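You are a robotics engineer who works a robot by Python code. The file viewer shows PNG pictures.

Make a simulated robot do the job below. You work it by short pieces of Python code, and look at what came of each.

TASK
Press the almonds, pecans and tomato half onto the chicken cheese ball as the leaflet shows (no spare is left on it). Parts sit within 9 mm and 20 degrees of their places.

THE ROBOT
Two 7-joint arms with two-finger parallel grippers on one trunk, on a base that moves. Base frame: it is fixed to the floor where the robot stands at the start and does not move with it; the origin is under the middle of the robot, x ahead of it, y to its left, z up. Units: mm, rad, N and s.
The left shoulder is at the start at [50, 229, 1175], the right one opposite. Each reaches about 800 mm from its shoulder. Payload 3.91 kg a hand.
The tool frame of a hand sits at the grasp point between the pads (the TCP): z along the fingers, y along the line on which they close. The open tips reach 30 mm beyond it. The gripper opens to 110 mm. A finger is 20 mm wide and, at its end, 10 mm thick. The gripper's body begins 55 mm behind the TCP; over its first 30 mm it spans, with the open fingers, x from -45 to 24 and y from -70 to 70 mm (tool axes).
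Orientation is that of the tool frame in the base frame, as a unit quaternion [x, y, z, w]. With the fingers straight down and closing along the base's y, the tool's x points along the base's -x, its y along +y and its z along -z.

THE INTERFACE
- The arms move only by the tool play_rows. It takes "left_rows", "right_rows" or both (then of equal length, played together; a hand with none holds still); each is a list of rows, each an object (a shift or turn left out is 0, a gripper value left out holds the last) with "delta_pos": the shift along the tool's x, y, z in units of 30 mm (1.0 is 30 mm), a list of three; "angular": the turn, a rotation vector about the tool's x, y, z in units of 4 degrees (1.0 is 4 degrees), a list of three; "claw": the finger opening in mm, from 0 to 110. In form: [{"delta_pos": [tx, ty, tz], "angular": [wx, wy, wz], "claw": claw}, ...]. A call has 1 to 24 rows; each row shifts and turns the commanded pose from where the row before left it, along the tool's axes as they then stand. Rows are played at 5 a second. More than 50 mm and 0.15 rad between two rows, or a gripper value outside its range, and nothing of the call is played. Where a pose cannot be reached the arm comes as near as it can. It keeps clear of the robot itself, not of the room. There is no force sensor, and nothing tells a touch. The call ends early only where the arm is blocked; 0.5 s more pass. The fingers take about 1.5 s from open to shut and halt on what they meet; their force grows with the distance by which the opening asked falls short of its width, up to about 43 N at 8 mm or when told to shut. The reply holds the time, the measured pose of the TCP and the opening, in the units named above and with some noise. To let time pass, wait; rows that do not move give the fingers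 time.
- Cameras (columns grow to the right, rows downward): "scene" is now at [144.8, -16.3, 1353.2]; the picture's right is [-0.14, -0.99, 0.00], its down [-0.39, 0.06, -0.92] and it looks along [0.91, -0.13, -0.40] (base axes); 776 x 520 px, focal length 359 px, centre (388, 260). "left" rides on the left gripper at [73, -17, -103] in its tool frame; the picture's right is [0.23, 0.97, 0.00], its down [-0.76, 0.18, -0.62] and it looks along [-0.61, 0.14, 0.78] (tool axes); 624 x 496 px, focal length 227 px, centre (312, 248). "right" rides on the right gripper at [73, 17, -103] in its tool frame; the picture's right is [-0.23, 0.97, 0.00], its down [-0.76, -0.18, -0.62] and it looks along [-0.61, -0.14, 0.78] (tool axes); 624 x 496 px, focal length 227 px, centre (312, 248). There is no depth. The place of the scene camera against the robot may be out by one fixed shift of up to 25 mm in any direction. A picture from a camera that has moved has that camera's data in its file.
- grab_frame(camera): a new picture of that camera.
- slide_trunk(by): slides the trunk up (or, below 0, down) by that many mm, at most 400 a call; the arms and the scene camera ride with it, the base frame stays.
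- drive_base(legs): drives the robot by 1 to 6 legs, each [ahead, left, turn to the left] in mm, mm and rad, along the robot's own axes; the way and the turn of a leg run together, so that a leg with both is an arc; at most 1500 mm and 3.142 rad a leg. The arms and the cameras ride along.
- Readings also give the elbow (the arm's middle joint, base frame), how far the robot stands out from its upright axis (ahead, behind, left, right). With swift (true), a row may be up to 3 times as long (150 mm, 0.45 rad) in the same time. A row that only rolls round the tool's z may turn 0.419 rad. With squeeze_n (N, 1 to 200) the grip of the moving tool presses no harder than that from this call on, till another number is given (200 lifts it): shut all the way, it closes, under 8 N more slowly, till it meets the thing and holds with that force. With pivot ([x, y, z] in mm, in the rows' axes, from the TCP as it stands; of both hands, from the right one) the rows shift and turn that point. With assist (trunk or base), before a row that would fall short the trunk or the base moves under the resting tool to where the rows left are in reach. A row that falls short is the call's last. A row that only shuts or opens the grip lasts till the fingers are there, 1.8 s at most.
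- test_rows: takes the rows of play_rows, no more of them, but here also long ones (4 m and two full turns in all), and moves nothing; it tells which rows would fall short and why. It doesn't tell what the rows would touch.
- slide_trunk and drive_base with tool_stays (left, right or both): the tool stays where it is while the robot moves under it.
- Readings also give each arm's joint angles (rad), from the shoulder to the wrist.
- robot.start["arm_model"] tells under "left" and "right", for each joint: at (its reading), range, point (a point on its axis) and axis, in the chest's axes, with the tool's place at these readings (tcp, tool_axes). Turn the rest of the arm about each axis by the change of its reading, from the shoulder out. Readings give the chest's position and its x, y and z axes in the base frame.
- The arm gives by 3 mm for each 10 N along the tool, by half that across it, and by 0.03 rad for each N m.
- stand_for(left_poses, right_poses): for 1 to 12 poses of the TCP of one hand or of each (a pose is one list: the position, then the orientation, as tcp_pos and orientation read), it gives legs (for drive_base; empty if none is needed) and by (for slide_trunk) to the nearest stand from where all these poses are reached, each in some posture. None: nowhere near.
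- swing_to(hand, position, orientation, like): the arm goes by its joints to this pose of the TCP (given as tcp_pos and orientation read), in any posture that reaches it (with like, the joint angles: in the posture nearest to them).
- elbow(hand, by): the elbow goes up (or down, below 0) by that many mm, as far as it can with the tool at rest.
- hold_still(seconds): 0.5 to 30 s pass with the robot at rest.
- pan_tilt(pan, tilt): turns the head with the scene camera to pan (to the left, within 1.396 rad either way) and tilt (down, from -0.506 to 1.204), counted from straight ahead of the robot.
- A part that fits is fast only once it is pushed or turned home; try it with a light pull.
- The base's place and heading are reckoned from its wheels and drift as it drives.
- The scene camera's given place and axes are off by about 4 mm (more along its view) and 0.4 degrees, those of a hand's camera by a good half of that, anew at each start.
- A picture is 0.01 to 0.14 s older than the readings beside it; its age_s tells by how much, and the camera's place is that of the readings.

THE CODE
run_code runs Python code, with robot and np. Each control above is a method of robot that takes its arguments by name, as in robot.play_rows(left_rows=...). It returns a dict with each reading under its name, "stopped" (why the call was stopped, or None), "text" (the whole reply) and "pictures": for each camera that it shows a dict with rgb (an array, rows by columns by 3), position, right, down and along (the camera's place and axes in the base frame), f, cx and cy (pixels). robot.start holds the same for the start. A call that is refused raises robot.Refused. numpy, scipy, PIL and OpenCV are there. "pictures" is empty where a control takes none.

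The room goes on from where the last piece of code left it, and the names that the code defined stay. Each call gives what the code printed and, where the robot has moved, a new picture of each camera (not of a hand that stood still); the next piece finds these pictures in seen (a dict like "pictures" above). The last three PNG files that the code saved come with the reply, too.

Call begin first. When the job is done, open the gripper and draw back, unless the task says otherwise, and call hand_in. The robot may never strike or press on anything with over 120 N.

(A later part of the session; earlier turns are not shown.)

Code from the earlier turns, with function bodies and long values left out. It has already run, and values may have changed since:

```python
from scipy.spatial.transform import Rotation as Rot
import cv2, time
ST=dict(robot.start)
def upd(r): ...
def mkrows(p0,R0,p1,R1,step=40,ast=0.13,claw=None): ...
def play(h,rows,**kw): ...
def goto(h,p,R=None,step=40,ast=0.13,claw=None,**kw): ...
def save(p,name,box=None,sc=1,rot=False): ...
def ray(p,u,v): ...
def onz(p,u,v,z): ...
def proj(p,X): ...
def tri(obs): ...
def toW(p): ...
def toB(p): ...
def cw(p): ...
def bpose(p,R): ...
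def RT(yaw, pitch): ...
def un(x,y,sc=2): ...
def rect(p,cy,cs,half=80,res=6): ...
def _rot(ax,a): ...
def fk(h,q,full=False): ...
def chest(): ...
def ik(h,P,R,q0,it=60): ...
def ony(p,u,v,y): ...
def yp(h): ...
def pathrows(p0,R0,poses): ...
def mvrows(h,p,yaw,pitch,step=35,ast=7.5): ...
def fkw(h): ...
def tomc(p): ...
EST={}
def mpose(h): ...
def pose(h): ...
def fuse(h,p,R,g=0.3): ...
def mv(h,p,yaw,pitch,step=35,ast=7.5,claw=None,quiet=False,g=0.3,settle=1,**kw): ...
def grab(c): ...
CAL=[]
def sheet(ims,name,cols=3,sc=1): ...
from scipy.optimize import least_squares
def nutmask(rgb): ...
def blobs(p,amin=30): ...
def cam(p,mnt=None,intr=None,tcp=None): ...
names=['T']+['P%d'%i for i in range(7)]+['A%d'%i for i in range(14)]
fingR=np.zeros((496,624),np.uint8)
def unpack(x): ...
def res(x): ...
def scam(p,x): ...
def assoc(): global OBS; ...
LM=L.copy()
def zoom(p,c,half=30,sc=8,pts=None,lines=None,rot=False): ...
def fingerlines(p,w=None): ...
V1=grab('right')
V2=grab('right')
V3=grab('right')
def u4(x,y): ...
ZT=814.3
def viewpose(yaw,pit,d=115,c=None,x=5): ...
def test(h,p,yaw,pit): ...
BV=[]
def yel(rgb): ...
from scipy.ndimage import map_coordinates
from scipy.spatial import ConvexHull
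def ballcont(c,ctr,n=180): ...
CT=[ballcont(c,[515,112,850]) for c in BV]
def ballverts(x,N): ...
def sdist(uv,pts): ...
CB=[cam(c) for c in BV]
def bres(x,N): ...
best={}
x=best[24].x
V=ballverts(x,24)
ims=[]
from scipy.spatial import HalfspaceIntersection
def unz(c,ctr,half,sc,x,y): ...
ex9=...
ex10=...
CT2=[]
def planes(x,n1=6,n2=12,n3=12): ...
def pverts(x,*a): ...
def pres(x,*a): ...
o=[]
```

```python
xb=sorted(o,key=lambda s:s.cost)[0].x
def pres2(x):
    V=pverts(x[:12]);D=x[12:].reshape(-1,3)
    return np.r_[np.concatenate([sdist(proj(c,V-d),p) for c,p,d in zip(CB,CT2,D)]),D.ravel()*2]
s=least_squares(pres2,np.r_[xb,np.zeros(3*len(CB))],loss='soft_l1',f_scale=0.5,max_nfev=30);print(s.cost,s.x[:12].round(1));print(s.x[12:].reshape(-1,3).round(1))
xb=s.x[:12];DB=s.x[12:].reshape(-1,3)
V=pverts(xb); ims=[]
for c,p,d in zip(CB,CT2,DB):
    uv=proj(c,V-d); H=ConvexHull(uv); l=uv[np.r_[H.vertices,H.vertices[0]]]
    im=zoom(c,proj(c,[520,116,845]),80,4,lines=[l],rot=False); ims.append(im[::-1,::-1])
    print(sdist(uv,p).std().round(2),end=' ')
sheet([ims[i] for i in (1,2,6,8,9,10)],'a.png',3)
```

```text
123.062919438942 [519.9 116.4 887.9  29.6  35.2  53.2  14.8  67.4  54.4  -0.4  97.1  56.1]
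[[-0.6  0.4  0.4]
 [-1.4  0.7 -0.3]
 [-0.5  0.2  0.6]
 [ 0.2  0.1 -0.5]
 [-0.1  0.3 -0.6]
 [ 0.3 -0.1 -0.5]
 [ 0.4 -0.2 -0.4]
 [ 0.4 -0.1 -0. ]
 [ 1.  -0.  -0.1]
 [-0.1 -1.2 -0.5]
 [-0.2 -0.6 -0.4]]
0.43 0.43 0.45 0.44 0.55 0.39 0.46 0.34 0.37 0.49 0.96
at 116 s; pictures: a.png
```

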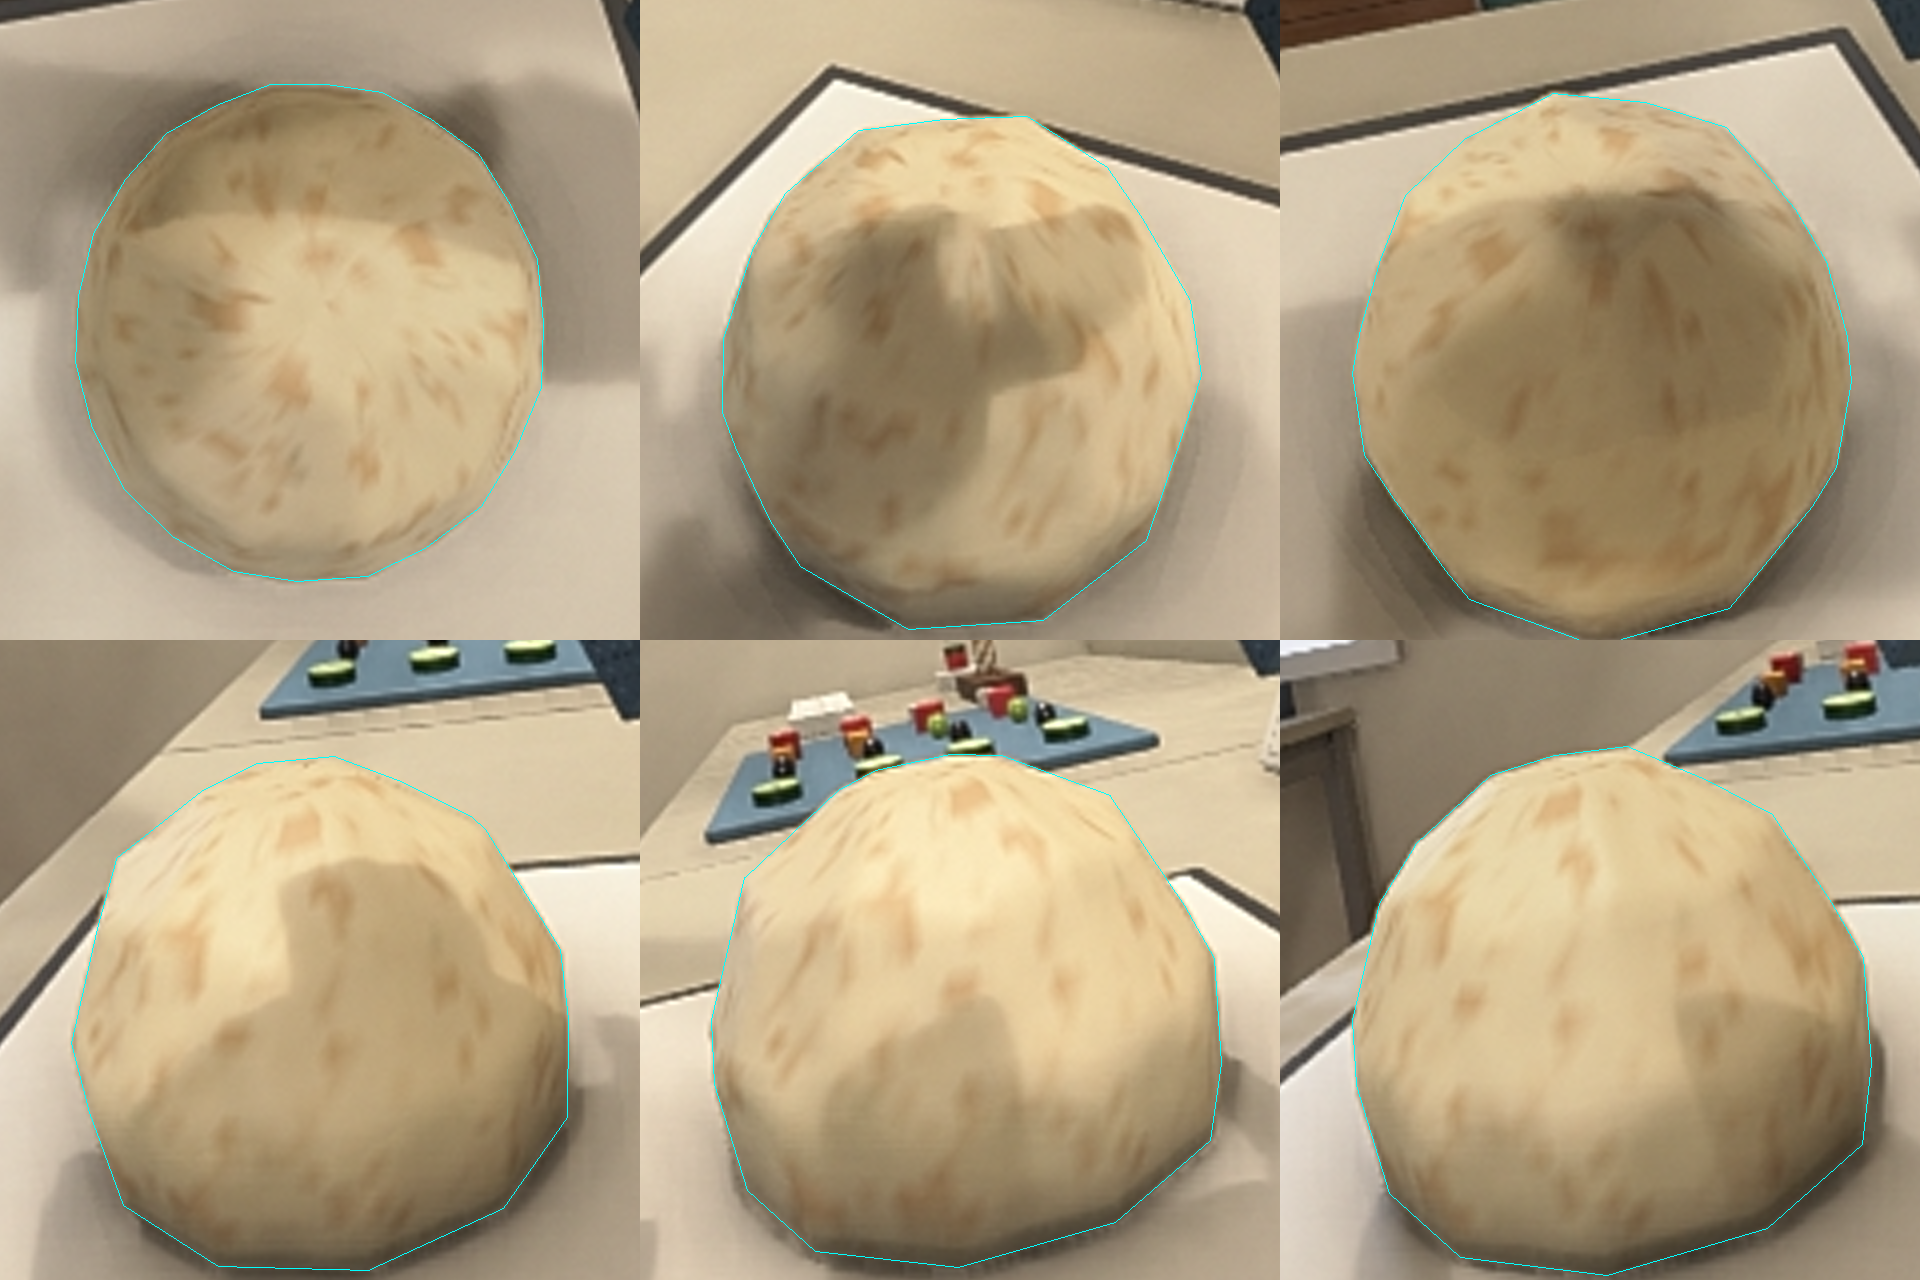

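```python
BALL=np.array([519.9,116.4,832.5]);BR=55.3
def softmask(p):
    if 'sm' not in p:
        im=p['rgb'].astype(np.float32); r,g,b=im[...,0],im[...,1],im[...,2]
        p['sm']=nutmask(p['rgb']).astype(np.float32)
    return p['sm']
def slice_(views,c,z,half=22,res=4,mind=0):
    g=(np.arange(2*half*res)+0.5)/res-half
    X=np.stack(np.broadcast_arrays(c[0]+g[:,None],c[1]+g[None,:],z+0*g[:,None]*g[None,:]),-1); acc=[]
    for p in views:
        cp=cam(p); uv=proj(cp,X).astype(np.float32); u0=proj(cp,[c[0],c[1],z])
        if (np.array([c[0],c[1],z])-cp['position'])@cp['along']<30: continue
        if not(15<u0[0]<609 and 15<u0[1]<300): continue
        if cv2.dilate(fingR,np.ones((25,25),np.uint8))[int(u0[1]),int(u0[0])]: continue
        acc.append(cv2.remap(cv2.GaussianBlur(softmask(p),(0,0),0.7),uv[...,0],uv[...,1],cv2.INTER_LINEAR))
    return (np.array(acc),X)
NUT={};ims=[]
for j,n in enumerate(names):
    if n=='T': continue
    acc,X=slice_(CAL+[V1,V2,V3],LM[j],816.5)
    if len(acc)==0: print(n,'none'); continue
    m=np.sort(acc,0)[1 if len(acc)>5 else 0]>0.4
    k,lab=cv2.connectedComponents(m.astype(np.uint8)); m=lab==lab[88,88]
    P=X[m][:,:2]; c=P.mean(0); w,v=np.linalg.eigh(np.cov((P-c).T)); a=v[:,1]; s=(P-c)@a
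    if (s**3).mean()<0: a=-a;s=-s
    t=(P-c)@np.array([-a[1],a[0]])
    NUT[n]=dict(c=c,h=np.degrees(np.arctan2(a[1],a[0])))
    print(n,len(acc),c.round(1),'head',NUT[n]['h'].round(0),'len',s.min().round(1),s.max().round(1),'wid',np.ptp(t).round(1),'skew',((s**3).mean()/s.std()**3).round(2))
    ims.append(np.dstack([(acc.mean(0)*255).astype(np.uint8)]*2+[m.astype(np.uint8)*255])[::-1,::-1])
sheet(ims,'a.png',7)
```

```text
P0 8 [ 684.  -132.6] head 69.0 len -14.2 14.7 wid 17.2 skew 0.03
P1 14 [ 703.7 -217.5] head -17.0 len -13.5 13.6 wid 17.1 skew 0.01
P2 14 [ 707.6 -266.7] head -67.0 len -13.5 13.5 wid 16.7 skew 0.01
P3 7 [ 622.2 -166.3] head 148.0 len -14.2 14.1 wid 17.2 skew 0.0
P4 8 [ 609.8 -349.4] head -157.0 len -13.6 13.9 wid 16.6 skew 0.02
P5 8 [ 831.  -257.1] head -118.0 len -13.3 13.6 wid 19.2 skew 0.05
P6 4 [ 847.  -414.4] head 170.0 len -16.7 18.9 wid 16.1 skew 0.04
A0 4 [ 611.  -105.5] head 54.0 len -10.7 12.2 wid 12.7 skew 0.11
A1 7 [ 758.2 -110.1] head 59.0 len -11.2 13.3 wid 12.1 skew 0.11
A2 8 [ 750.1 -145.3] head -156.0 len -11.4 12.2 wid 13.1 skew 0.05
A3 11 [ 758.8 -191.4] head 146.0 len -10.1 11.7 wid 14.0 skew 0.13
A4 9 [ 783.  -280.9] head 132.0 len -10.3 11.5 wid 12.8 skew 0.1
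A5 5 [ 834.  -125.5] head 156.0 len -9.6 11.5 wid 16.6 skew 0.11
A6 7 [ 839.9 -198.6] head 54.0 len -11.2 12.6 wid 14.2 skew 0.12
A7 14 [ 753.  -341.4] head 10.0 len -10.2 11.8 wid 12.0 skew 0.13
A8 12 [ 755.  -373.6] head -97.0 len -10.1 11.1 wid 13.1 skew 0.04
A9 7 [ 741.9 -437.9] head -146.0 len -16.1 22.9 wid 29.9 skew 0.63
A10 15 [ 689.2 -332.2] head 126.0 len -10.3 11.5 wid 11.7 skew 0.08
A11 12 [ 685.3 -378.1] head 133.0 len -10.2 11.2 wid 12.0 skew 0.1
A12 11 [ 649.5 -351.2] head 79.0 len -10.3 11.2 wid 11.6 skew 0.1
A13 9 [ 642.1 -402. ] head -112.0 len -10.0 11.9 wid 11.6 skew 0.12
at 116 s; pictures: a.png
```

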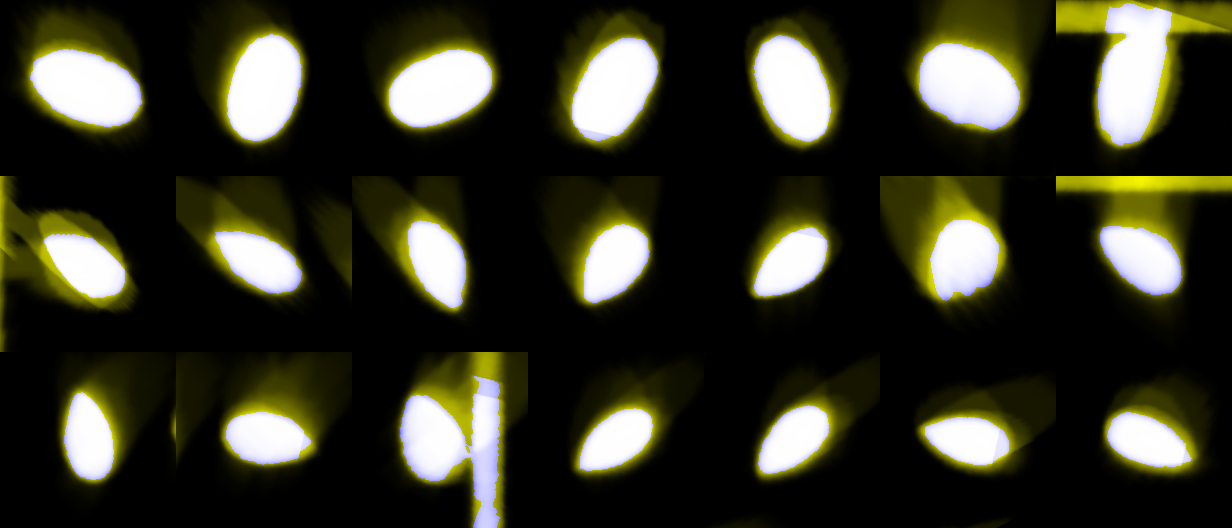

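```python
mv('right',[540,30,990],-240,20)
mv('right',[600,-200,960],-120,0)
mv('right',[610,-270,880],0,0,claw=10)
TV=[grab('right')]
mv('right',[610,-270,850],0,0,step=10)
def cents(p):
    return np.array([b['c'] for b in blobs(p) if b['A']>60])
def shift_between(p0,p1,z=818):
    # true translation of the hand between two pictures, from the nuts' centroids
    c0=cam(p0); A=cents(p0);B=cents(p1); X=[];U=[]
    for a in A:
        d=np.linalg.norm(B-a,axis=1)
        if d.min()<12: X.append(onz(c0,*a,z));U.append(B[d.argmin()])
    X=np.array(X);U=np.array(U)
    s=least_squares(lambda t:(proj(c0,X-t)-U).ravel(),np.zeros(3),loss='soft_l1',f_scale=0.2); return s.x,len(X)
p0=grab('right')
for k in range(1,10):
    mv('right',[610,-270,850-k],0,0,quiet=True,g=0); p=grab('right')
    t,n=shift_between(p0,p); print(850-k,t.round(2),n,mpose('right')[0].round(1),fkw('right')[0].round(1))
    if t[2]+k>1.6: break
mv('right',[610,-270,870],0,0,g=0.3)
```

```text
right at [538.5  29.1 990. ] err [-1.5 -0.9  0. ] ang 0.45 open 110.0 q [ 1.46  0.47 -1.47  1.81 -1.42  1.39  2.37] cz 1178.0
right at [ 600.7 -199.4  959.8] err [ 0.7  0.6 -0.2] ang 0.42 open 110.0 q [ 1.46  0.92 -1.51  1.83 -1.64  1.56 -0.14] cz 1178.1
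right at [ 609.6 -268.7  880.9] err [-0.4  1.3  0.9] ang 0.25 open 9.2 q [ 1.39  1.01 -1.66  1.7  -1.69  1.35 -2.44] cz 1173.6
right at [ 611.3 -269.5  850.4] err [1.3 0.5 0.4] ang 0.32 open 9.2 q [ 1.34  0.99 -1.68  1.66 -1.73  1.28 -2.45] cz 1173.6
849 [ 0.12 -0.8  -1.03] 8 [ 610.7 -268.8  849.3] [ 610.7 -269.2  848.4]
848 [-0.96 -1.3  -2.83] 8 [ 609.5 -271.   846.1] [ 608.8 -269.9  846.3]
847 [-0.57 -1.05 -3.59] 8 [ 609.1 -270.3  847.3] [ 608.9 -269.2  845.3]
846 [-0.6  -1.03 -4.67] 8 [ 610.5 -269.9  845.7] [ 609.5 -268.7  844.8]
845 [-0.64 -0.94 -5.73] 7 [ 609.3 -270.6  843.7] [ 609.3 -269.4  843.3]
844 [-0.69 -0.93 -5.71] 7 [ 609.3 -270.6  843.7] [ 609.3 -269.4  843.3]
843 [-0.63 -0.95 -5.77] 7 [ 609.3 -270.6  843.6] [ 609.6 -270.   843.5]
842 [-0.67 -0.95 -5.74] 7 [ 609.3 -270.5  843.6] [ 609.5 -269.1  843.5]
right at [ 610.1 -269.1  869.2] err [ 0.1  0.9 -0.8] ang 0.24 open 9.2 q [ 1.36  1.02 -1.66  1.7  -1.72  1.32 -2.44] cz 1173.6
at 131 s; pictures: scene, right
```

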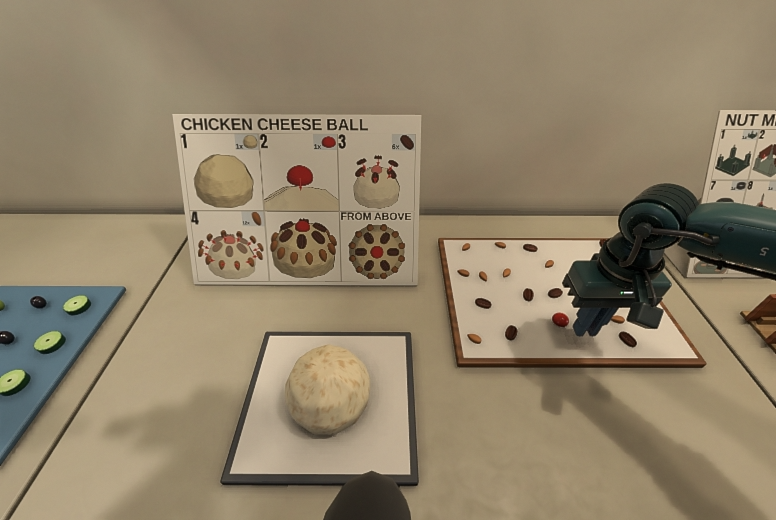

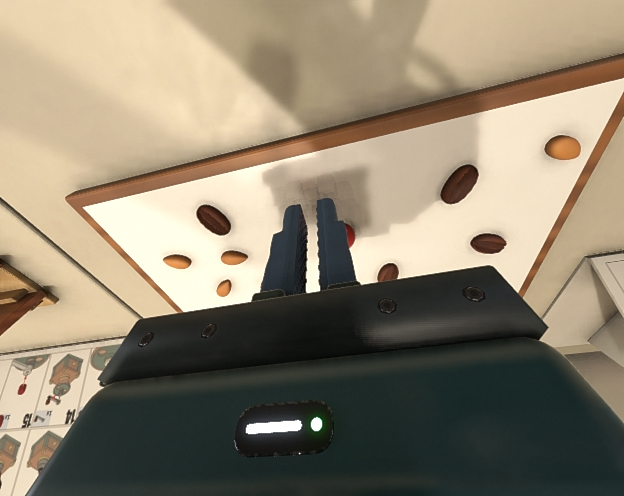

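```python
ZTOUCH=844.1
def ratio(p):
    if 'ratio' not in p:
        im=cv2.GaussianBlur(p['rgb'].astype(np.float32),(0,0),0.5); p['ratio']=(im[...,0]-im[...,1])/(im[...,0]+8)
    return p['ratio']
def subcont(p,b,th=0.2,n=40):
    Rr=ratio(p);c0=b['c'];out=[];idx=np.linspace(0,len(b['cont']),n,endpoint=False).astype(int)
    for q in b['cont'][idx]:
        d=q-c0;r0=np.linalg.norm(d);d/=r0;t=r0+np.arange(3,-3,-0.2);P=c0+t[:,None]*d
        v=map_coordinates(Rr,[P[:,1],P[:,0]],order=1,mode='nearest');k=np.argmax(v>th)
        if k==0: continue
        out.append(c0+d*(t[k]+0.2*(v[k]-th)/(v[k]-v[k-1])))
    return np.array(out)
def shape(par):
    L,W,H,h0,tp,e=par; a=np.linspace(0,2*np.pi,28,endpoint=False); pts=[]
    for s,z in [(1,0),(1,h0)]+[(np.cos(b)**e,h0+(H-h0)*np.sin(b)) for b in np.radians([20,40,60,80])]:
        x=np.cos(a);y=np.sin(a)*(1-tp*x); pts.append(np.c_[L/2*x*s,W/2*y*s,np.full(len(a),z)])
    return np.concatenate(pts)
def Rz(d): return Rot.from_euler('z',d,degrees=True).as_matrix()
SHP={}
def getobs(p,X,tol=10):
    B=blobs(p);u=proj(cam(p),X)
    if not B: return None
    b=min(B,key=lambda b:np.linalg.norm(b['c']-u))
    return b if np.linalg.norm(b['c']-u)<tol else None
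for kind,ns,par0 in(('A',['A7','A10','A11','A12','A3'],[22,12,8,2,0.25,1]),('P',['P1','P2','P4','P0'],[27,17,8,3,0,1])):
    ob=[]
    for k,n in enumerate(ns):
        for p in CAL+[V1,V2,V3]:
            b=getobs(p,[*NUT[n]['c'],818],5)
            if b is None or b['A']<150 or fingR[b['cont'][:,1].astype(int),b['cont'][:,0].astype(int)].any(): continue
            ob.append((k,cam(p),subcont(p,b)))
    def f(x):
        S=shape(x[:6]);ps=x[6:].reshape(-1,3);out=[]
        for k,c,u in ob:
            uv=proj(c,S@Rz(ps[k,2]).T+[ps[k,0],ps[k,1],ZT]); uv=uv-uv[ConvexHull(uv).vertices].mean(0)*0
            out.append(sdist(uv,u))
        return np.concatenate(out)
    s=least_squares(f,np.r_[par0,np.ravel([[*NUT[n]['c'],NUT[n]['h']] for n in ns])],loss='soft_l1',f_scale=0.5,max_nfev=25)
    SHP[kind]=s.x[:6];print(kind,len(ob),s.x[:6],s.fun.std());print(s.x[6:].reshape(-1,3).round(1))
mv('right',[655,-257,905],0,0,claw=60); TA=grab('right')
ob=[(cam(p),subcont(p,getobs(p,[650.5,-257.5,819],12))) for p in (V1,V2,V3,TA)]
s=least_squares(lambda x:np.concatenate([sdist(proj(c,shape([x[2],x[2],x[3],x[4],0,1])+[x[0],x[1],ZT]),u) for c,u in ob]),[650.5,-257.5,26,13,2],loss='soft_l1',f_scale=0.5);print(s.x,s.fun.std())
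SHP['T']=np.array([s.x[2],s.x[2],s.x[3],s.x[4],0,1]);NUT['T']=dict(c=s.x[:2],h=0)
```

```text
A 46 [19.749 10.418  6.649  0.68   0.306 -0.086] 0.6290099107377372
[[ 753.  -340.8   13. ]
 [ 688.7 -331.2  126.9]
 [ 684.6 -376.7  135.3]
 [ 649.8 -350.    78.4]
 [ 757.5 -191.5  143.7]]
P 47 [25.832 16.126  5.098  6.938 -0.005 -0.059] 0.6114783436955658
[[ 703.8 -217.6  -17.9]
 [ 707.6 -266.7  -67.1]
 [ 610.  -348.9 -157. ]
 [ 683.8 -133.3   66.7]]
right at [ 653.3 -256.1  905.7] err [-1.7  0.9  0.7] ang 0.32 open 59.4 q [ 1.43  0.89 -1.61  1.52 -1.65  1.42 -2.5 ] cz 1173.6
[ 648.934 -255.3     26.501   13.188    4.849] 1.4474750721525351
at 132 s; pictures: scene, right
```

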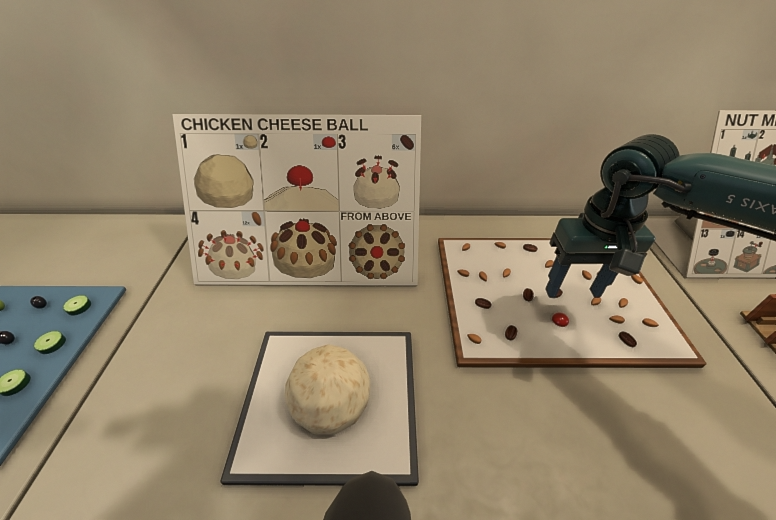

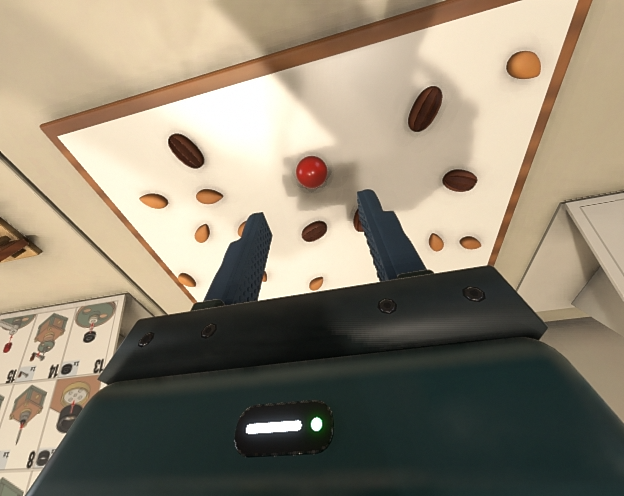

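```python
def shape(par):
    L,W,H,h0,tp,sb=par; a=np.linspace(0,2*np.pi,28,endpoint=False); pts=[]
    for s,z in [(sb,0),(1,h0)]+[(np.cos(b),h0+(H-h0)*np.sin(b)) for b in np.radians([20,40,60,80])]:
        x=np.cos(a);y=np.sin(a)*(1-tp*x); pts.append(np.c_[L/2*x*s,W/2*y*s,np.full(len(a),z)])
    return np.concatenate(pts)
def hullc(uv):
    M=cv2.moments(uv[ConvexHull(uv).vertices].astype(np.float32)); return np.array([M['m10'],M['m01']])/M['m00']
ims=[]
for kind,ns,par0 in(('A',['A7','A10','A11','A12','A13','A0'],[22,12,8,3,0.25,0.95]),('P',['P1','P2','P4','P0','P3'],[27,17,8,4,0,0.95]),('T',['T'],[26,26,13,2,0,1])):
    ob=[]
    for k,n in enumerate(ns):
        for p in (CAL+[V1,V2,V3] if kind!='T' else [V1,V2,V3,TA]):
            b=getobs(p,[*NUT[n]['c'],818],8)
            if b is None or b['A']<200 or fingR[b['cont'][:,1].astype(int),b['cont'][:,0].astype(int)].any(): continue
            u=subcont(p,b); ob.append((k,cam(p),u,hullc(u),p,b['A']))
    def f(x,show=False):
        S=shape(x[:6]);hs=x[6:];out=[]
        for k,c,u,uc,p,A in ob:
            uv=proj(c,S@Rz(hs[k]).T+[*NUT[ns[k]]['c'],ZT]); uv=uv-hullc(uv)+uc
            out.append(sdist(uv,u))
            if show and any(p is v for v in (V1,V2,V3)) and A>500:
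                H=ConvexHull(uv);ims.append(zoom(p,uc,32,6,lines=[uv[np.r_[H.vertices,H.vertices[0]]]],rot=True))
        return np.r_[np.concatenate(out),(x[5]-0.97)*20,(x[0]-x[1])*(kind=='T'),x[4]*50*(kind!='A')]
    s=least_squares(f,np.r_[par0,[NUT[n]['h'] for n in ns]],loss='soft_l1',f_scale=0.5,max_nfev=25,diff_step=1e-3)
    SHP[kind]=s.x[:6];print(kind,len(ob),s.x[:6],s.fun.std(),s.x[6:]);f(s.x,True)
sheet(ims,'a.png',5)
```

```text
A 39 [22.912 12.355  8.098  3.094  0.263  0.982] 0.27260270007080534 [  12.629  126.425  135.405   78.819 -114.431   56.051]
P 49 [28.241 17.781  7.851  3.496 -0.004  0.999] 0.2945526907374747 [ -17.896  -66.831 -157.168   66.794  151.107]
T 4 [27.347 27.534 12.549  1.548 -0.004  0.989] 0.27729706072451865 [0.058]
at 132 s; pictures: a.png
```

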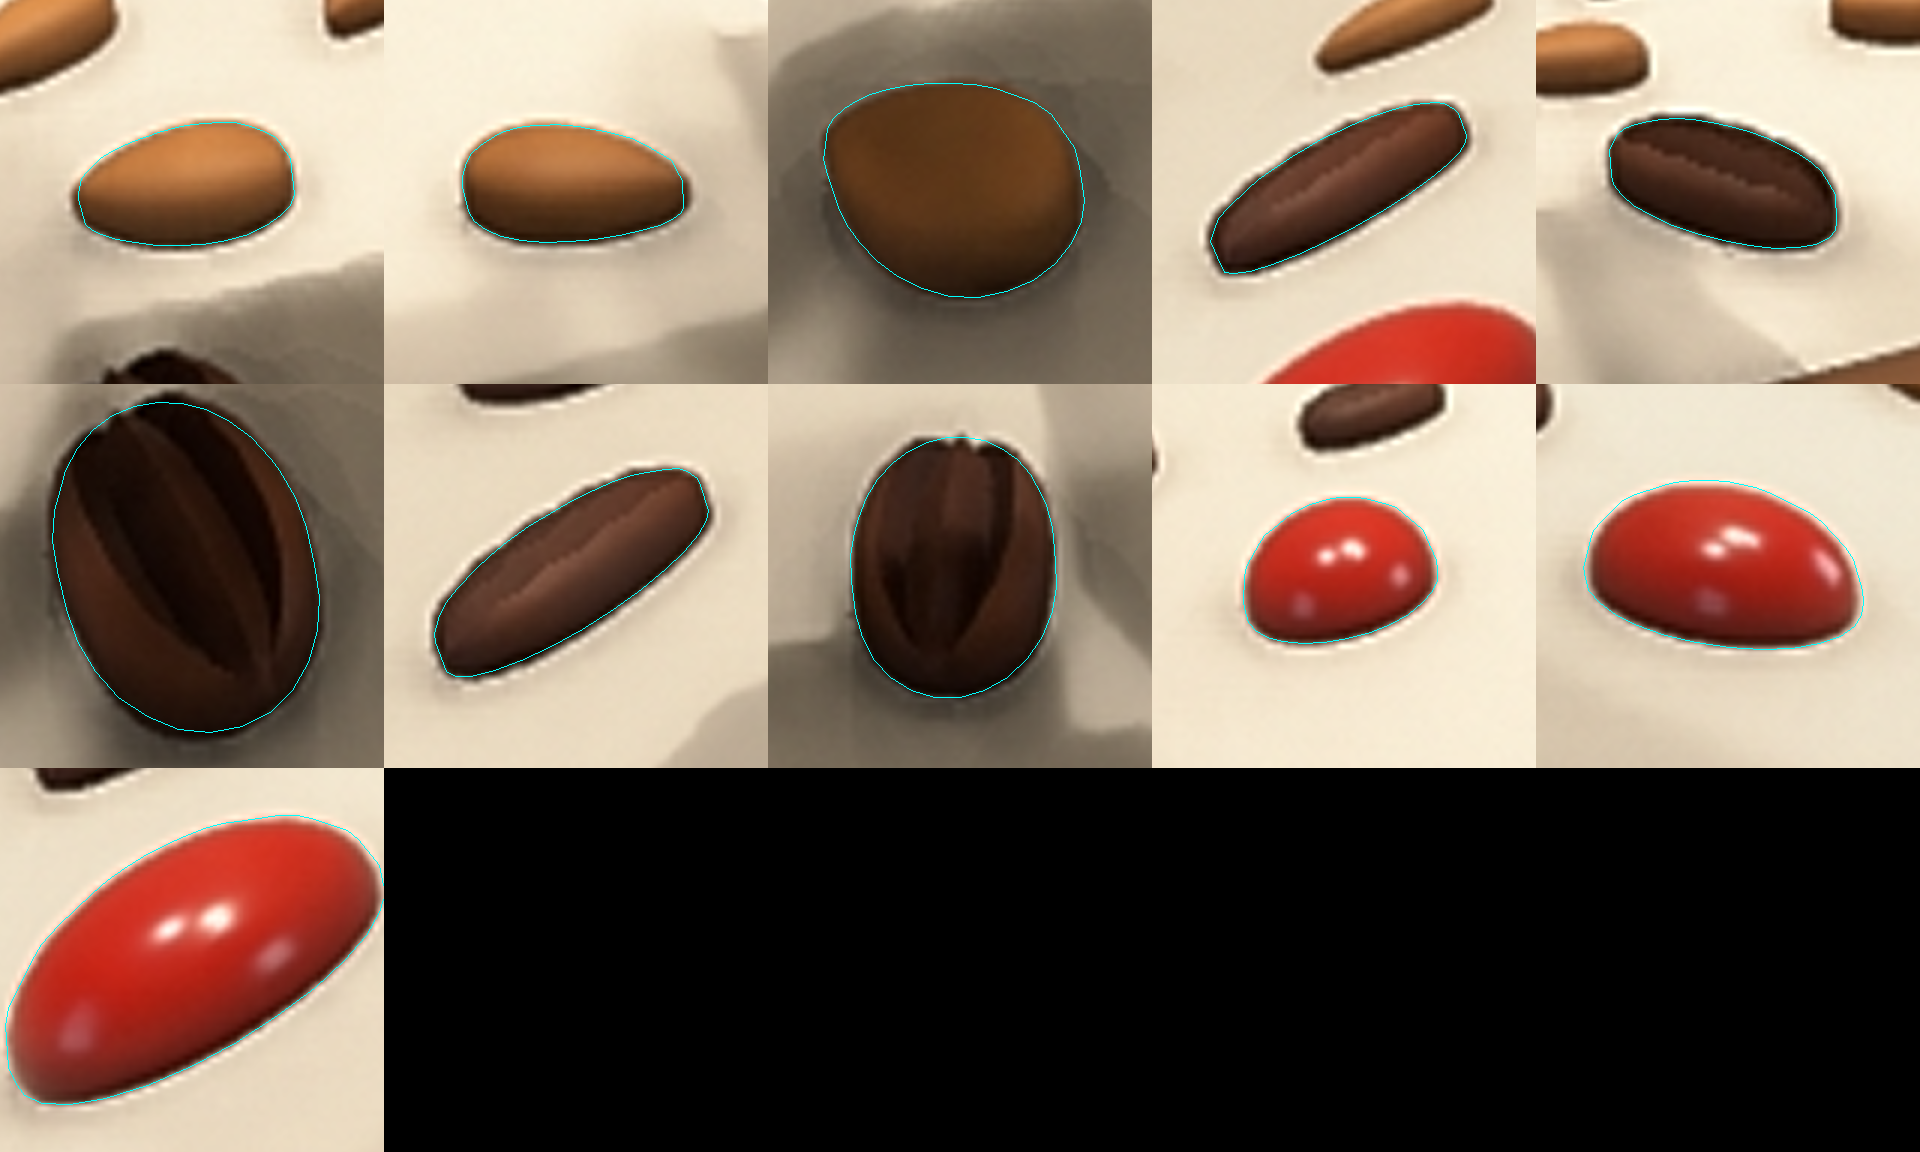

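```python
BODY={'right':np.array([[0,496],[90,385],[135,305],[495,258],[540,280],[560,330],[624,380],[624,496]]),'left':np.array([[0,330],[30,285],[100,240],[500,300],[545,365],[624,460],[624,496],[0,496]])}
def gmask(p,grow=2):
    c=cam(p);P,R=p['tcp'];w=p['open'];m=np.zeros((496,624),np.uint8);cv2.fillPoly(m,[BODY[p['h']]],1)
    for s in(-1,1):
        for (z0,z1,t,xx) in((12,30,11,10),(-50,14,18,11),(-55,-35,24,14)):
            B=np.array([[x,s*(w/2+y),z] for x in(-xx,xx) for y in(0.5,t) for z in(z0,z1)]);uv=proj(c,P+B@R.T)
            cv2.fillConvexPoly(m,cv2.convexHull(np.round(uv).astype(np.int32)),1)
    return cv2.dilate(m,np.ones((2*grow+1,2*grow+1),np.uint8)) if grow else m
RECT={'tray':np.array([718.4,-263.3,814.3,0,140,180.]),'plate':np.array([519.9,116.4,812.5,0,100,110.])}
def rectpts(r,sp=5):
    cx,cy,z,a,hx,hy=r;out=[]
    for ax,s in((0,1),(0,-1),(1,1),(1,-1)):
        h=(hy,hx)[ax]; t=np.linspace(-1,1,50)*(h-4); P=np.zeros((len(t),3));P[:,ax]=s*(hx,hy)[ax];P[:,1-ax]=t
        T=np.zeros((len(t),3));T[:,1-ax]=1;N=np.zeros((len(t),3));N[:,ax]=s;out.append((P,T,N))
    P,T,N=[np.concatenate([o[i] for o in out])@Rz(a).T for i in range(3)];return P+[cx,cy,z],T,N
def edgeobs(p,name,win=5,c=None,mask=None):
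    c=c or cam(p);P,T,N=rectpts(RECT[name]);G=cv2.GaussianBlur(p['rgb'][...,2].astype(np.float32),(0,0),0.6);m=gmask(p,4) if mask is None else mask;H,W=G.shape
    uv=proj(c,P);tt=proj(c,P+T)-uv;nn=proj(c,P+N)-uv;dep=(P-c['position'])@c['along'];idx=[];Q=[];NN=[]
    for i in range(len(P)):
        if dep[i]<30 or not(win+4<uv[i,0]<W-win-5 and win+4<uv[i,1]<H-win-5) or m[int(uv[i,1]),int(uv[i,0])]: continue
        n=np.array([-tt[i,1],tt[i,0]]);n/=np.linalg.norm(n);n*=np.sign(n@nn[i])
        if abs(n@nn[i])<0.35: continue
        t=np.arange(-win-2,win+2.01,0.25);X=uv[i]+t[:,None]*n;v=map_coordinates(G,[X[:,1],X[:,0]],order=1)
        g=v[:-4]-v[4:];g[:6]=0;g[-6:]=0;k=g.argmax()
        if k<=6 or k>=len(g)-7: continue
        vi=v[max(k-6,0)];vo=v[min(k+10,len(v)-1)]
        if vi<50 or vo>0.62*vi: continue
        w=np.clip(g[k-4:k+5]-0.4*g[k],0,None);idx.append(i);Q.append(uv[i]+n*((t[k-4:k+5]+0.5)@w/w.sum()));NN.append(n)
    return np.array(idx,int),np.array(Q).reshape(-1,2),np.array(NN).reshape(-1,2)
def dtcp(p,d): return (p['tcp'][0]+d[:3],p['tcp'][1]@Rot.from_rotvec(d[3:]).as_matrix())
def fitrect(name,views,win=8):
    E=[edgeobs(p,name,win) for p in views]
    def f(x):
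        P=rectpts(x[:6])[0];D=x[6:].reshape(-1,6)
        return np.r_[np.concatenate([((proj(cam(p,tcp=dtcp(p,d)),P[i])-Q)*N).sum(1)/0.5 for p,d,(i,Q,N) in zip(views,D,E)]),D[:,:3].ravel()/0.7,D[:,3:].ravel()/0.003]
    s=least_squares(f,np.r_[RECT[name],np.zeros(6*len(views))],loss='soft_l1',x_scale='jac');RECT[name]=s.x[:6];D=s.x[6:].reshape(-1,6)
    print(name,s.x[:6],[len(e[0]) for e in E],np.median(abs(s.fun))*0.5);return D
for k in range(2): D=fitrect('tray',CAL+[V1,V2,V3,TA,TV[0],p0],8 if k==0 else 4)
print(np.c_[D[:,:3],np.degrees(D[:,3:])].round(2))
for k in range(2): D2=fitrect('plate',BV,12 if k==0 else 4)
print(np.c_[D2[:,:3],np.degrees(D2[:,3:])].round(2))
```

```text
tray [ 717.771 -263.126  815.176   -0.072  139.768  179.65 ] [115, 76, 78, 58, 87, 56, 81, 89, 64, 80, 42, 53, 95, 67, 59, 107, 100, 80] 0.0543405327795784
tray [ 717.749 -263.141  815.194   -0.07   139.745  179.635] [116, 74, 79, 59, 86, 56, 81, 91, 65, 80, 44, 55, 96, 68, 61, 107, 100, 81] 0.0548602875419647
[[-0.3   0.23  0.03  0.04  0.05  0.05]
 [-0.09  0.09 -0.23 -0.04  0.03  0.03]
 [-0.33 -0.07  0.01 -0.1   0.14  0.01]
 [-0.22  0.15 -0.1   0.05  0.01  0.05]
 [-0.01  0.2   0.07 -0.05  0.16 -0.02]
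 [ 0.04 -0.   -0.06 -0.01  0.05  0.  ]
 [ 0.14  0.07  0.01  0.04  0.16  0.02]
 [ 0.08 -0.   -0.06  0.03  0.05 -0.02]
 [-0.   -0.05  0.12 -0.01 -0.02  0.  ]
 [ 0.07 -0.49 -0.13  0.01 -0.01  0.01]
 [-0.04  0.   -0.09 -0.01 -0.01  0.02]
 [-0.17 -0.21  0.02 -0.03  0.04 -0.04]
 [ 1.11  0.11  0.3  -0.06 -0.04  0.06]
 [-0.59 -0.23 -0.54  0.04  0.02  0.13]
 [ 0.22 -0.24  0.37 -0.03  0.1   0.04]
 [ 0.19 -0.24  0.23  0.07  0.12 -0.05]
 [ 0.3   0.18 -0.   -0.02  0.15 -0.03]
 [-0.06  0.49 -0.   -0.09  0.15 -0.06]]
plate [519.719 116.137 812.918  -0.219  99.983 110.016] [161, 172, 161, 155, 132, 159, 150, 160, 92, 106, 77] 0.06014760711452122
plate [519.705 116.104 812.918  -0.221  99.977 110.008] [167, 170, 164, 161, 137, 161, 155, 163, 94, 110, 84] 0.06010440378086421
[[-0.69  0.06  0.76 -0.04  0.12  0.08]
 [-0.96  0.1   0.12  0.04  0.12 -0.24]
 [ 0.11 -0.05  0.29 -0.04  0.01 -0.12]
 [ 0.26 -0.1  -0.3  -0.03  0.07  0.15]
 [-0.2   0.28 -0.43  0.06 -0.1   0.07]
 [ 0.46 -0.41 -0.31  0.04 -0.04 -0.12]
 [ 0.38 -0.33 -0.28 -0.12  0.03 -0.06]
 [ 0.44 -0.4   0.06  0.04  0.06  0.09]
 [ 0.25  0.    0.41  0.1   0.08  0.11]
 [-0.08  0.27 -0.34  0.03 -0.05  0.11]
 [-0.4   0.67  0.18 -0.26 -0.05 -0.04]]
at 132 s; pictures: none, as the robot has not moved
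```

```python
ZT=814.7; BALL=np.array([519.8,116.2,832.5])
def vloc(p,name,win=6,sp=1.0,sa=0.003,setest=True):
    for it in range(2):
        i,Q,N=edgeobs(p,name,win if it==0 else 3,c=cam(p,tcp=dtcp(p,d)) if it else None);P=rectpts(RECT[name])[0][i]
        f=lambda d:np.r_[((proj(cam(p,tcp=dtcp(p,d)),P)-Q)*N).sum(1)/0.7,d[:3]/sp,d[3:]/sa]
        s=least_squares(f,np.zeros(6),loss='soft_l1',x_scale=[1,1,1,.005,.005,.005]);d=s.x
    p['tcp']=dtcp(p,d);p['d']=d;p['n']=len(i)
    if setest: EST[p['h']]=p['tcp']
    return d
def look(name,h='right',setest=True,**kw):
    p=grab(h);vloc(p,name,setest=setest,**kw);return p
def contour_near(p,uvmodel,th=0.2,win=5,mask=None):
    # edge points of a nut along the normals of its predicted outline
    H=ConvexHull(uvmodel);poly=uvmodel[np.r_[H.vertices,H.vertices[0]]];sl=np.r_[0,np.cumsum(np.linalg.norm(np.diff(poly,axis=0),axis=1))]
    t=np.linspace(0,sl[-1],48,endpoint=False);Pp=np.c_[np.interp(t,sl,poly[:,0]),np.interp(t,sl,poly[:,1])]
    T=np.roll(Pp,-1,0)-np.roll(Pp,1,0);N=np.c_[T[:,1],-T[:,0]];N/=np.linalg.norm(N,axis=1)[:,None];N*=np.sign(((Pp-Pp.mean(0))*N).sum(1))[:,None]
    Rr=ratio(p);m=gmask(p,1) if mask is None else mask;out=[];ts=np.arange(-win,win,0.2)
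    for q,n in zip(Pp,N):
        X=q+ts[:,None]*n;v=map_coordinates(Rr,[X[:,1],X[:,0]],order=1,mode='nearest');cr=np.where((v[:-1]>th)&(v[1:]<=th))[0]
        if len(cr)==0: continue
        k=cr[np.abs(ts[cr]).argmin()];e=q+n*(ts[k]+0.2*(v[k]-th)/(v[k]-v[k+1]))
        if not(1<e[0]<m.shape[1]-2 and 1<e[1]<m.shape[0]-2) or m[int(round(e[1])),int(round(e[0]))]: continue
        if v[min(k+10,len(v)-1)]<-0.03: continue
        out.append(e)
    return np.array(out).reshape(-1,2)
def nutpts(kind,c,h): return shape(SHP[kind])@Rz(h).T+[c[0],c[1],ZT]
def locate(p,n,show=None):
    k=n[0];c=cam(p);x=np.r_[NUT[n]['c'],NUT[n]['h']]
    b=getobs(p,[x[0],x[1],818.5],25)
    if b is not None and not gmask(p,1)[b['cont'][:,1].astype(int),b['cont'][:,0].astype(int)].any(): x[:2]=onz(c,*b['c'],818.3 if k!='T' else 819.5)[:2]
    for win in(7,4,3):
        u=contour_near(p,proj(c,nutpts(k,x[:2],x[2])),win=win)
        if len(u)<12: raise RuntimeError('nut not found '+n)
        x0=x.copy();s=least_squares(lambda x:np.r_[sdist(proj(c,nutpts(k,x[:2],x[2])),u),(x[2]-x0[2])*(0.02 if k!='T' else 1)],x,loss='soft_l1',f_scale=0.5,diff_step=None,x_scale=[1,1,5]);x=s.x
    mvd=x[:2]-NUT[n]['c'];dh=x[2]-NUT[n]['h'];NUT[n]=dict(c=x[:2].copy(),h=x[2])
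    print(' ',n,'at',x.round(1),'changed',mvd.round(1),round(dh,1),'pts',len(u),'rms',s.fun.std().round(2),'| hand corr',p['d'][:3].round(1),p['n'])
    if show is not None:
        uv=proj(c,nutpts(k,x[:2],x[2]));H=ConvexHull(uv);show.append(zoom(p,uv.mean(0),40,5,lines=[uv[np.r_[H.vertices,H.vertices[0]]]],rot=True))
    return x
sh=[]
p=look('tray');locate(p,'T',sh)
c=NUT['T']['c'];mv('right',[c[0],c[1],866],0,0,claw=42);p=look('tray');locate(p,'T',sh)
c=NUT['T']['c'];mv('right',[c[0],c[1],850],0,0,step=8,g=0);p=look('tray');locate(p,'T',sh)
c=NUT['T']['c'];mv('right',[c[0],c[1],845.8],0,0,step=8,g=0);p=look('tray');locate(p,'T',sh);print(pose('right')[0])
sheet(sh,'a.png',4)
```

```text
T at [ 649.2 -256.1    0. ] changed [ 0.3 -0.8] 0.0 pts 48 rms 0.13 | hand corr [ 0.2 -0.3  0.2] 108
right at [ 648.  -256.2  865.4] err [-1.3 -0.2 -0.6] ang 0.37 open 41.3 q [ 1.36  0.88 -1.63  1.52 -1.7   1.33 -2.49] cz 1173.6
  T at [ 649.2 -256.1   -0. ] changed [-0. -0.] -0.0 pts 48 rms 0.25 | hand corr [-0.2 -0.2 -0.6] 96
right at [ 650.3 -254.8  849.8] err [ 1.1  1.3 -0.2] ang 0.36 open 41.3 q [ 1.33  0.86 -1.64  1.48 -1.71  1.31 -2.49] cz 1173.6
  T at [ 649.2 -256.    -0. ] changed [-0.   0.1] 0.0 pts 48 rms 0.31 | hand corr [0.7 0.1 0.3] 79
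right at [ 649.4 -255.3  844.8] err [ 0.2  0.7 -1. ] ang 0.2 open 41.3 q [ 1.32  0.86 -1.64  1.48 -1.71  1.3  -2.49] cz 1173.6
  T at [ 649.2 -256.    -0. ] changed [-0. -0.] -0.0 pts 48 rms 0.37 | hand corr [ 0.2 -0.2 -0.5] 75
[ 649.444 -256.216  845.255]
at 135 s; pictures: scene, right, a.png
```

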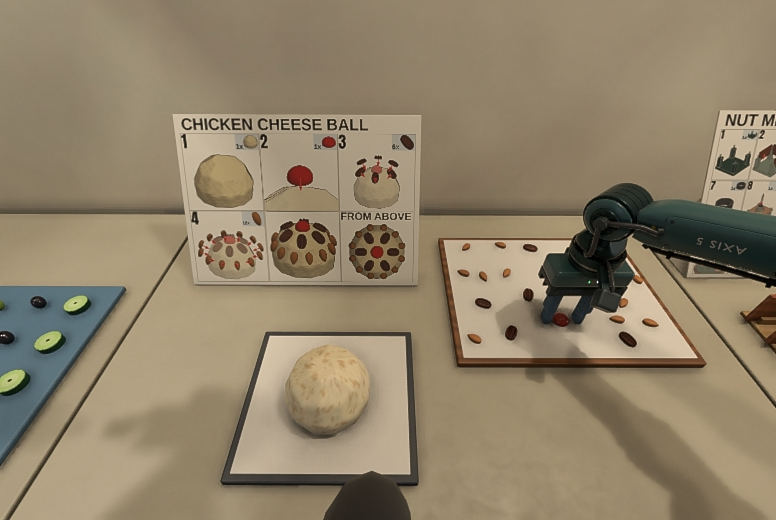

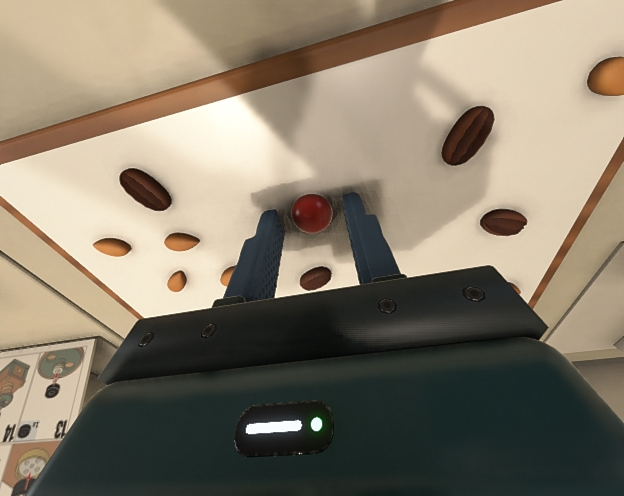

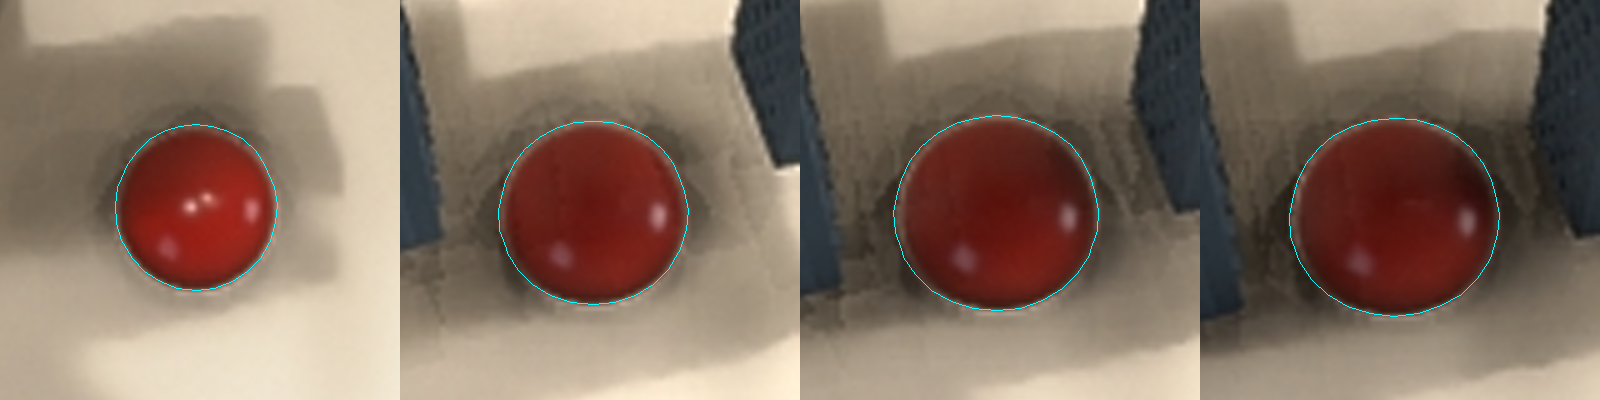

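```python
mv('right',[c[0],c[1],845.9],0,0,g=0)
r=play('right',[{'claw':0}],squeeze_n=10); print(ST['right_opening'])
upd(robot.hold_still(seconds=0.5)); print(ST['right_opening'])
G0=look('tray');print(pose('right')[0])
mv('right',[c[0],c[1],856],0,0,step=5,g=0); G1=look('tray')
mv('right',[c[0],c[1],900],0,0,step=15); G2=look('tray')
sheet([zoom(g,(311,214),40,6,rot=True) for g in (G0,G1,G2)],'a.png',3)
```

```text
right at [ 649.7 -255.3  847.1] err [0.5 0.7 1.2] ang 0.3 open 41.3 q [ 1.32  0.86 -1.64  1.48 -1.71  1.3  -2.5 ] cz 1173.6
25.3
25.3
[ 648.749 -256.184  846.359]
right at [ 649.2 -253.9  855.2] err [ 0.   2.1 -0.8] ang 0.23 open 25.3 q [ 1.33  0.87 -1.64  1.49 -1.71  1.31 -2.49] cz 1178.1
right at [ 648.2 -256.8  900.1] err [-1.  -0.8  0.1] ang 0.3 open 25.3 q [ 1.41  0.9  -1.61  1.55 -1.67  1.4  -2.48] cz 1178.1
at 139 s; pictures: scene, right, a.png
```

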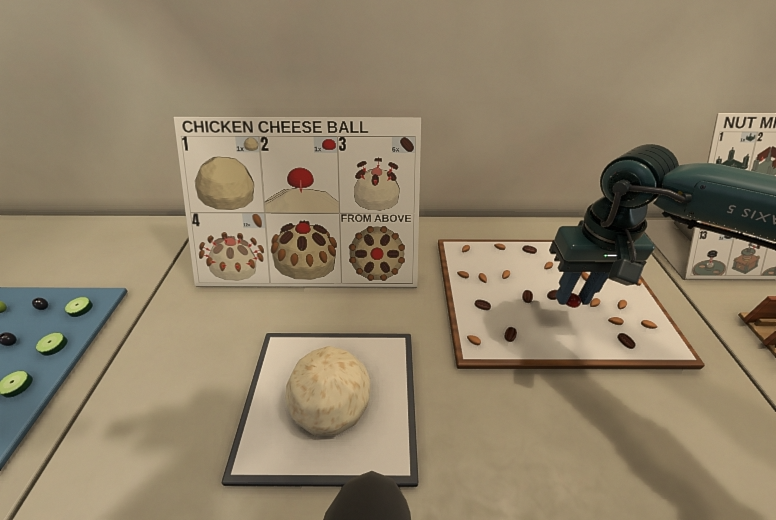

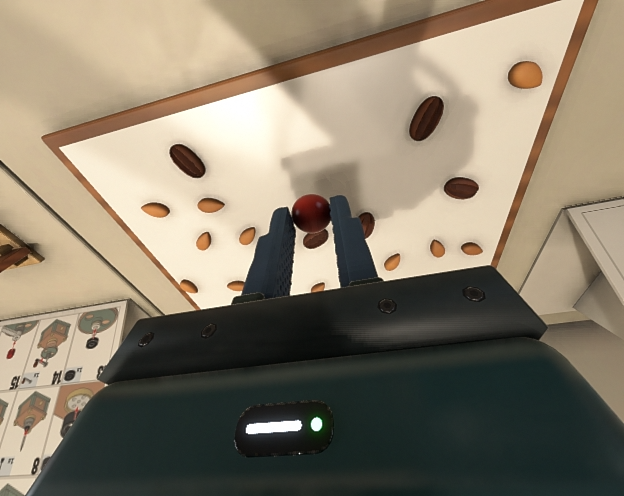

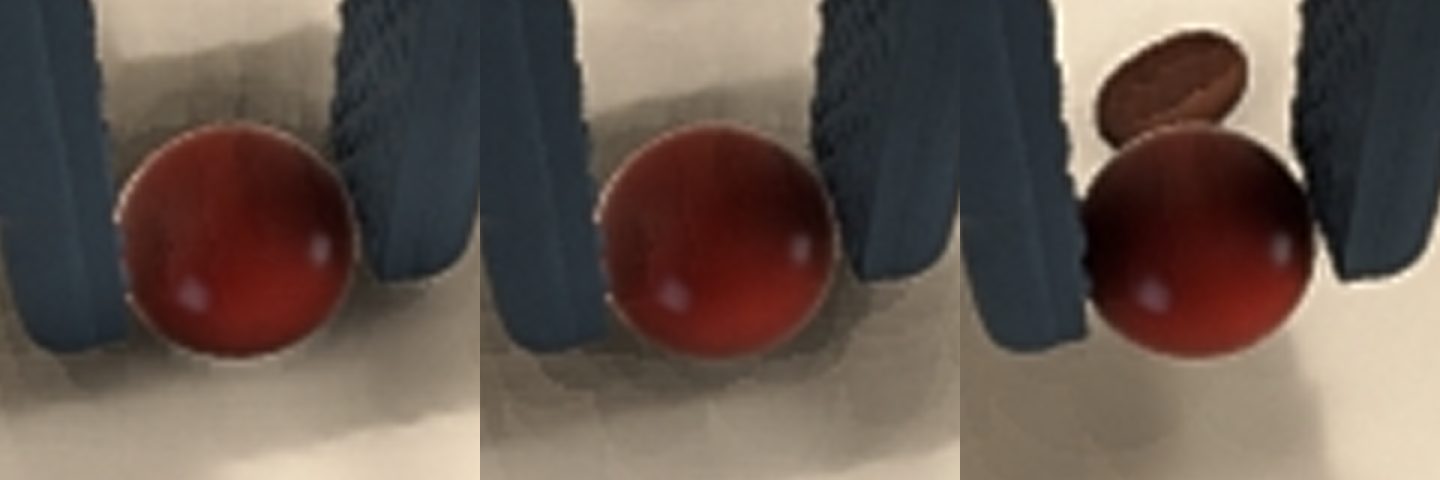

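```python
mv('right',[620,-150,970],0,0)
mv('right',[519.8,116.2,965],0,0)
p=look('plate');print(p['d'],p['n'])
mv('right',[519.8,116.2,930],0,0,step=12,g=0)
p=look('plate');print(p['d'],p['n'])
mv('right',[519.8,116.2,924],0,0,step=12,g=0)
p=look('plate');print(p['d'],p['n'])
PS=[p]
for z in [923,922,921,920,919,918,917]:
    mv('right',[519.8,116.2,z],0,0,quiet=True,g=0);EST['right']=(np.array([519.8,116.2,z]),RT(0,0))
    p=look('plate',setest=False,sp=3);PS.append(p);print(z,p['tcp'][0].round(2),mpose('right')[0].round(1),ST['right_opening'])
sheet([zoom(g,(311,214),70,3,rot=True) for g in PS],'a.png',4)
```

```text
right at [ 618.8 -148.8  968.6] err [-1.2  1.2 -1.4] ang 0.32 open 25.3 q [ 1.55  0.75 -1.6   1.74 -1.6   1.53 -2.16] cz 1178.2
right at [519.5 115.6 963.4] err [-0.3 -0.6 -1.6] ang 0.3 open 25.3 q [ 1.52  0.04 -1.59  1.64 -1.63  1.55 -1.55] cz 1178.2
[ 0.053  0.613 -0.337 -0.001  0.    -0.002] 151
right at [519.6 115.5 931. ] err [-0.2 -0.7  1. ] ang 0.39 open 25.3 q [ 1.46  0.05 -1.64  1.63 -1.68  1.5  -1.55] cz 1178.2
[-0.43  -0.059  0.732 -0.002  0.001 -0.004] 148
right at [520.6 115.3 924.6] err [ 0.8 -0.9  0.6] ang 0.6 open 25.3 q [ 1.46  0.04 -1.66  1.63 -1.7   1.49 -1.54] cz 1178.2
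[ 0.155 -1.712 -0.082  0.002 -0.006  0.005] 144
923 [519.64 117.06 922.76] [520.3 116.8 923.3] 25.3
922 [519.65 117.12 922.81] [520.3 116.8 923.4] 25.3
921 [519.8  117.01 921.77] [520.  117.6 921.8] 25.3
920 [519.27 117.06 920.24] [520.2 116.4 920.6] 25.3
919 [519.24 117.11 920.06] [520.1 116.4 920.4] 25.3
918 [519.26 117.13 920.04] [520.1 116.4 920.4] 25.3
917 [519.28 117.15 920.02] [520.1 116.4 920.4] 25.3
at 148 s; pictures: scene, right, a.png
```

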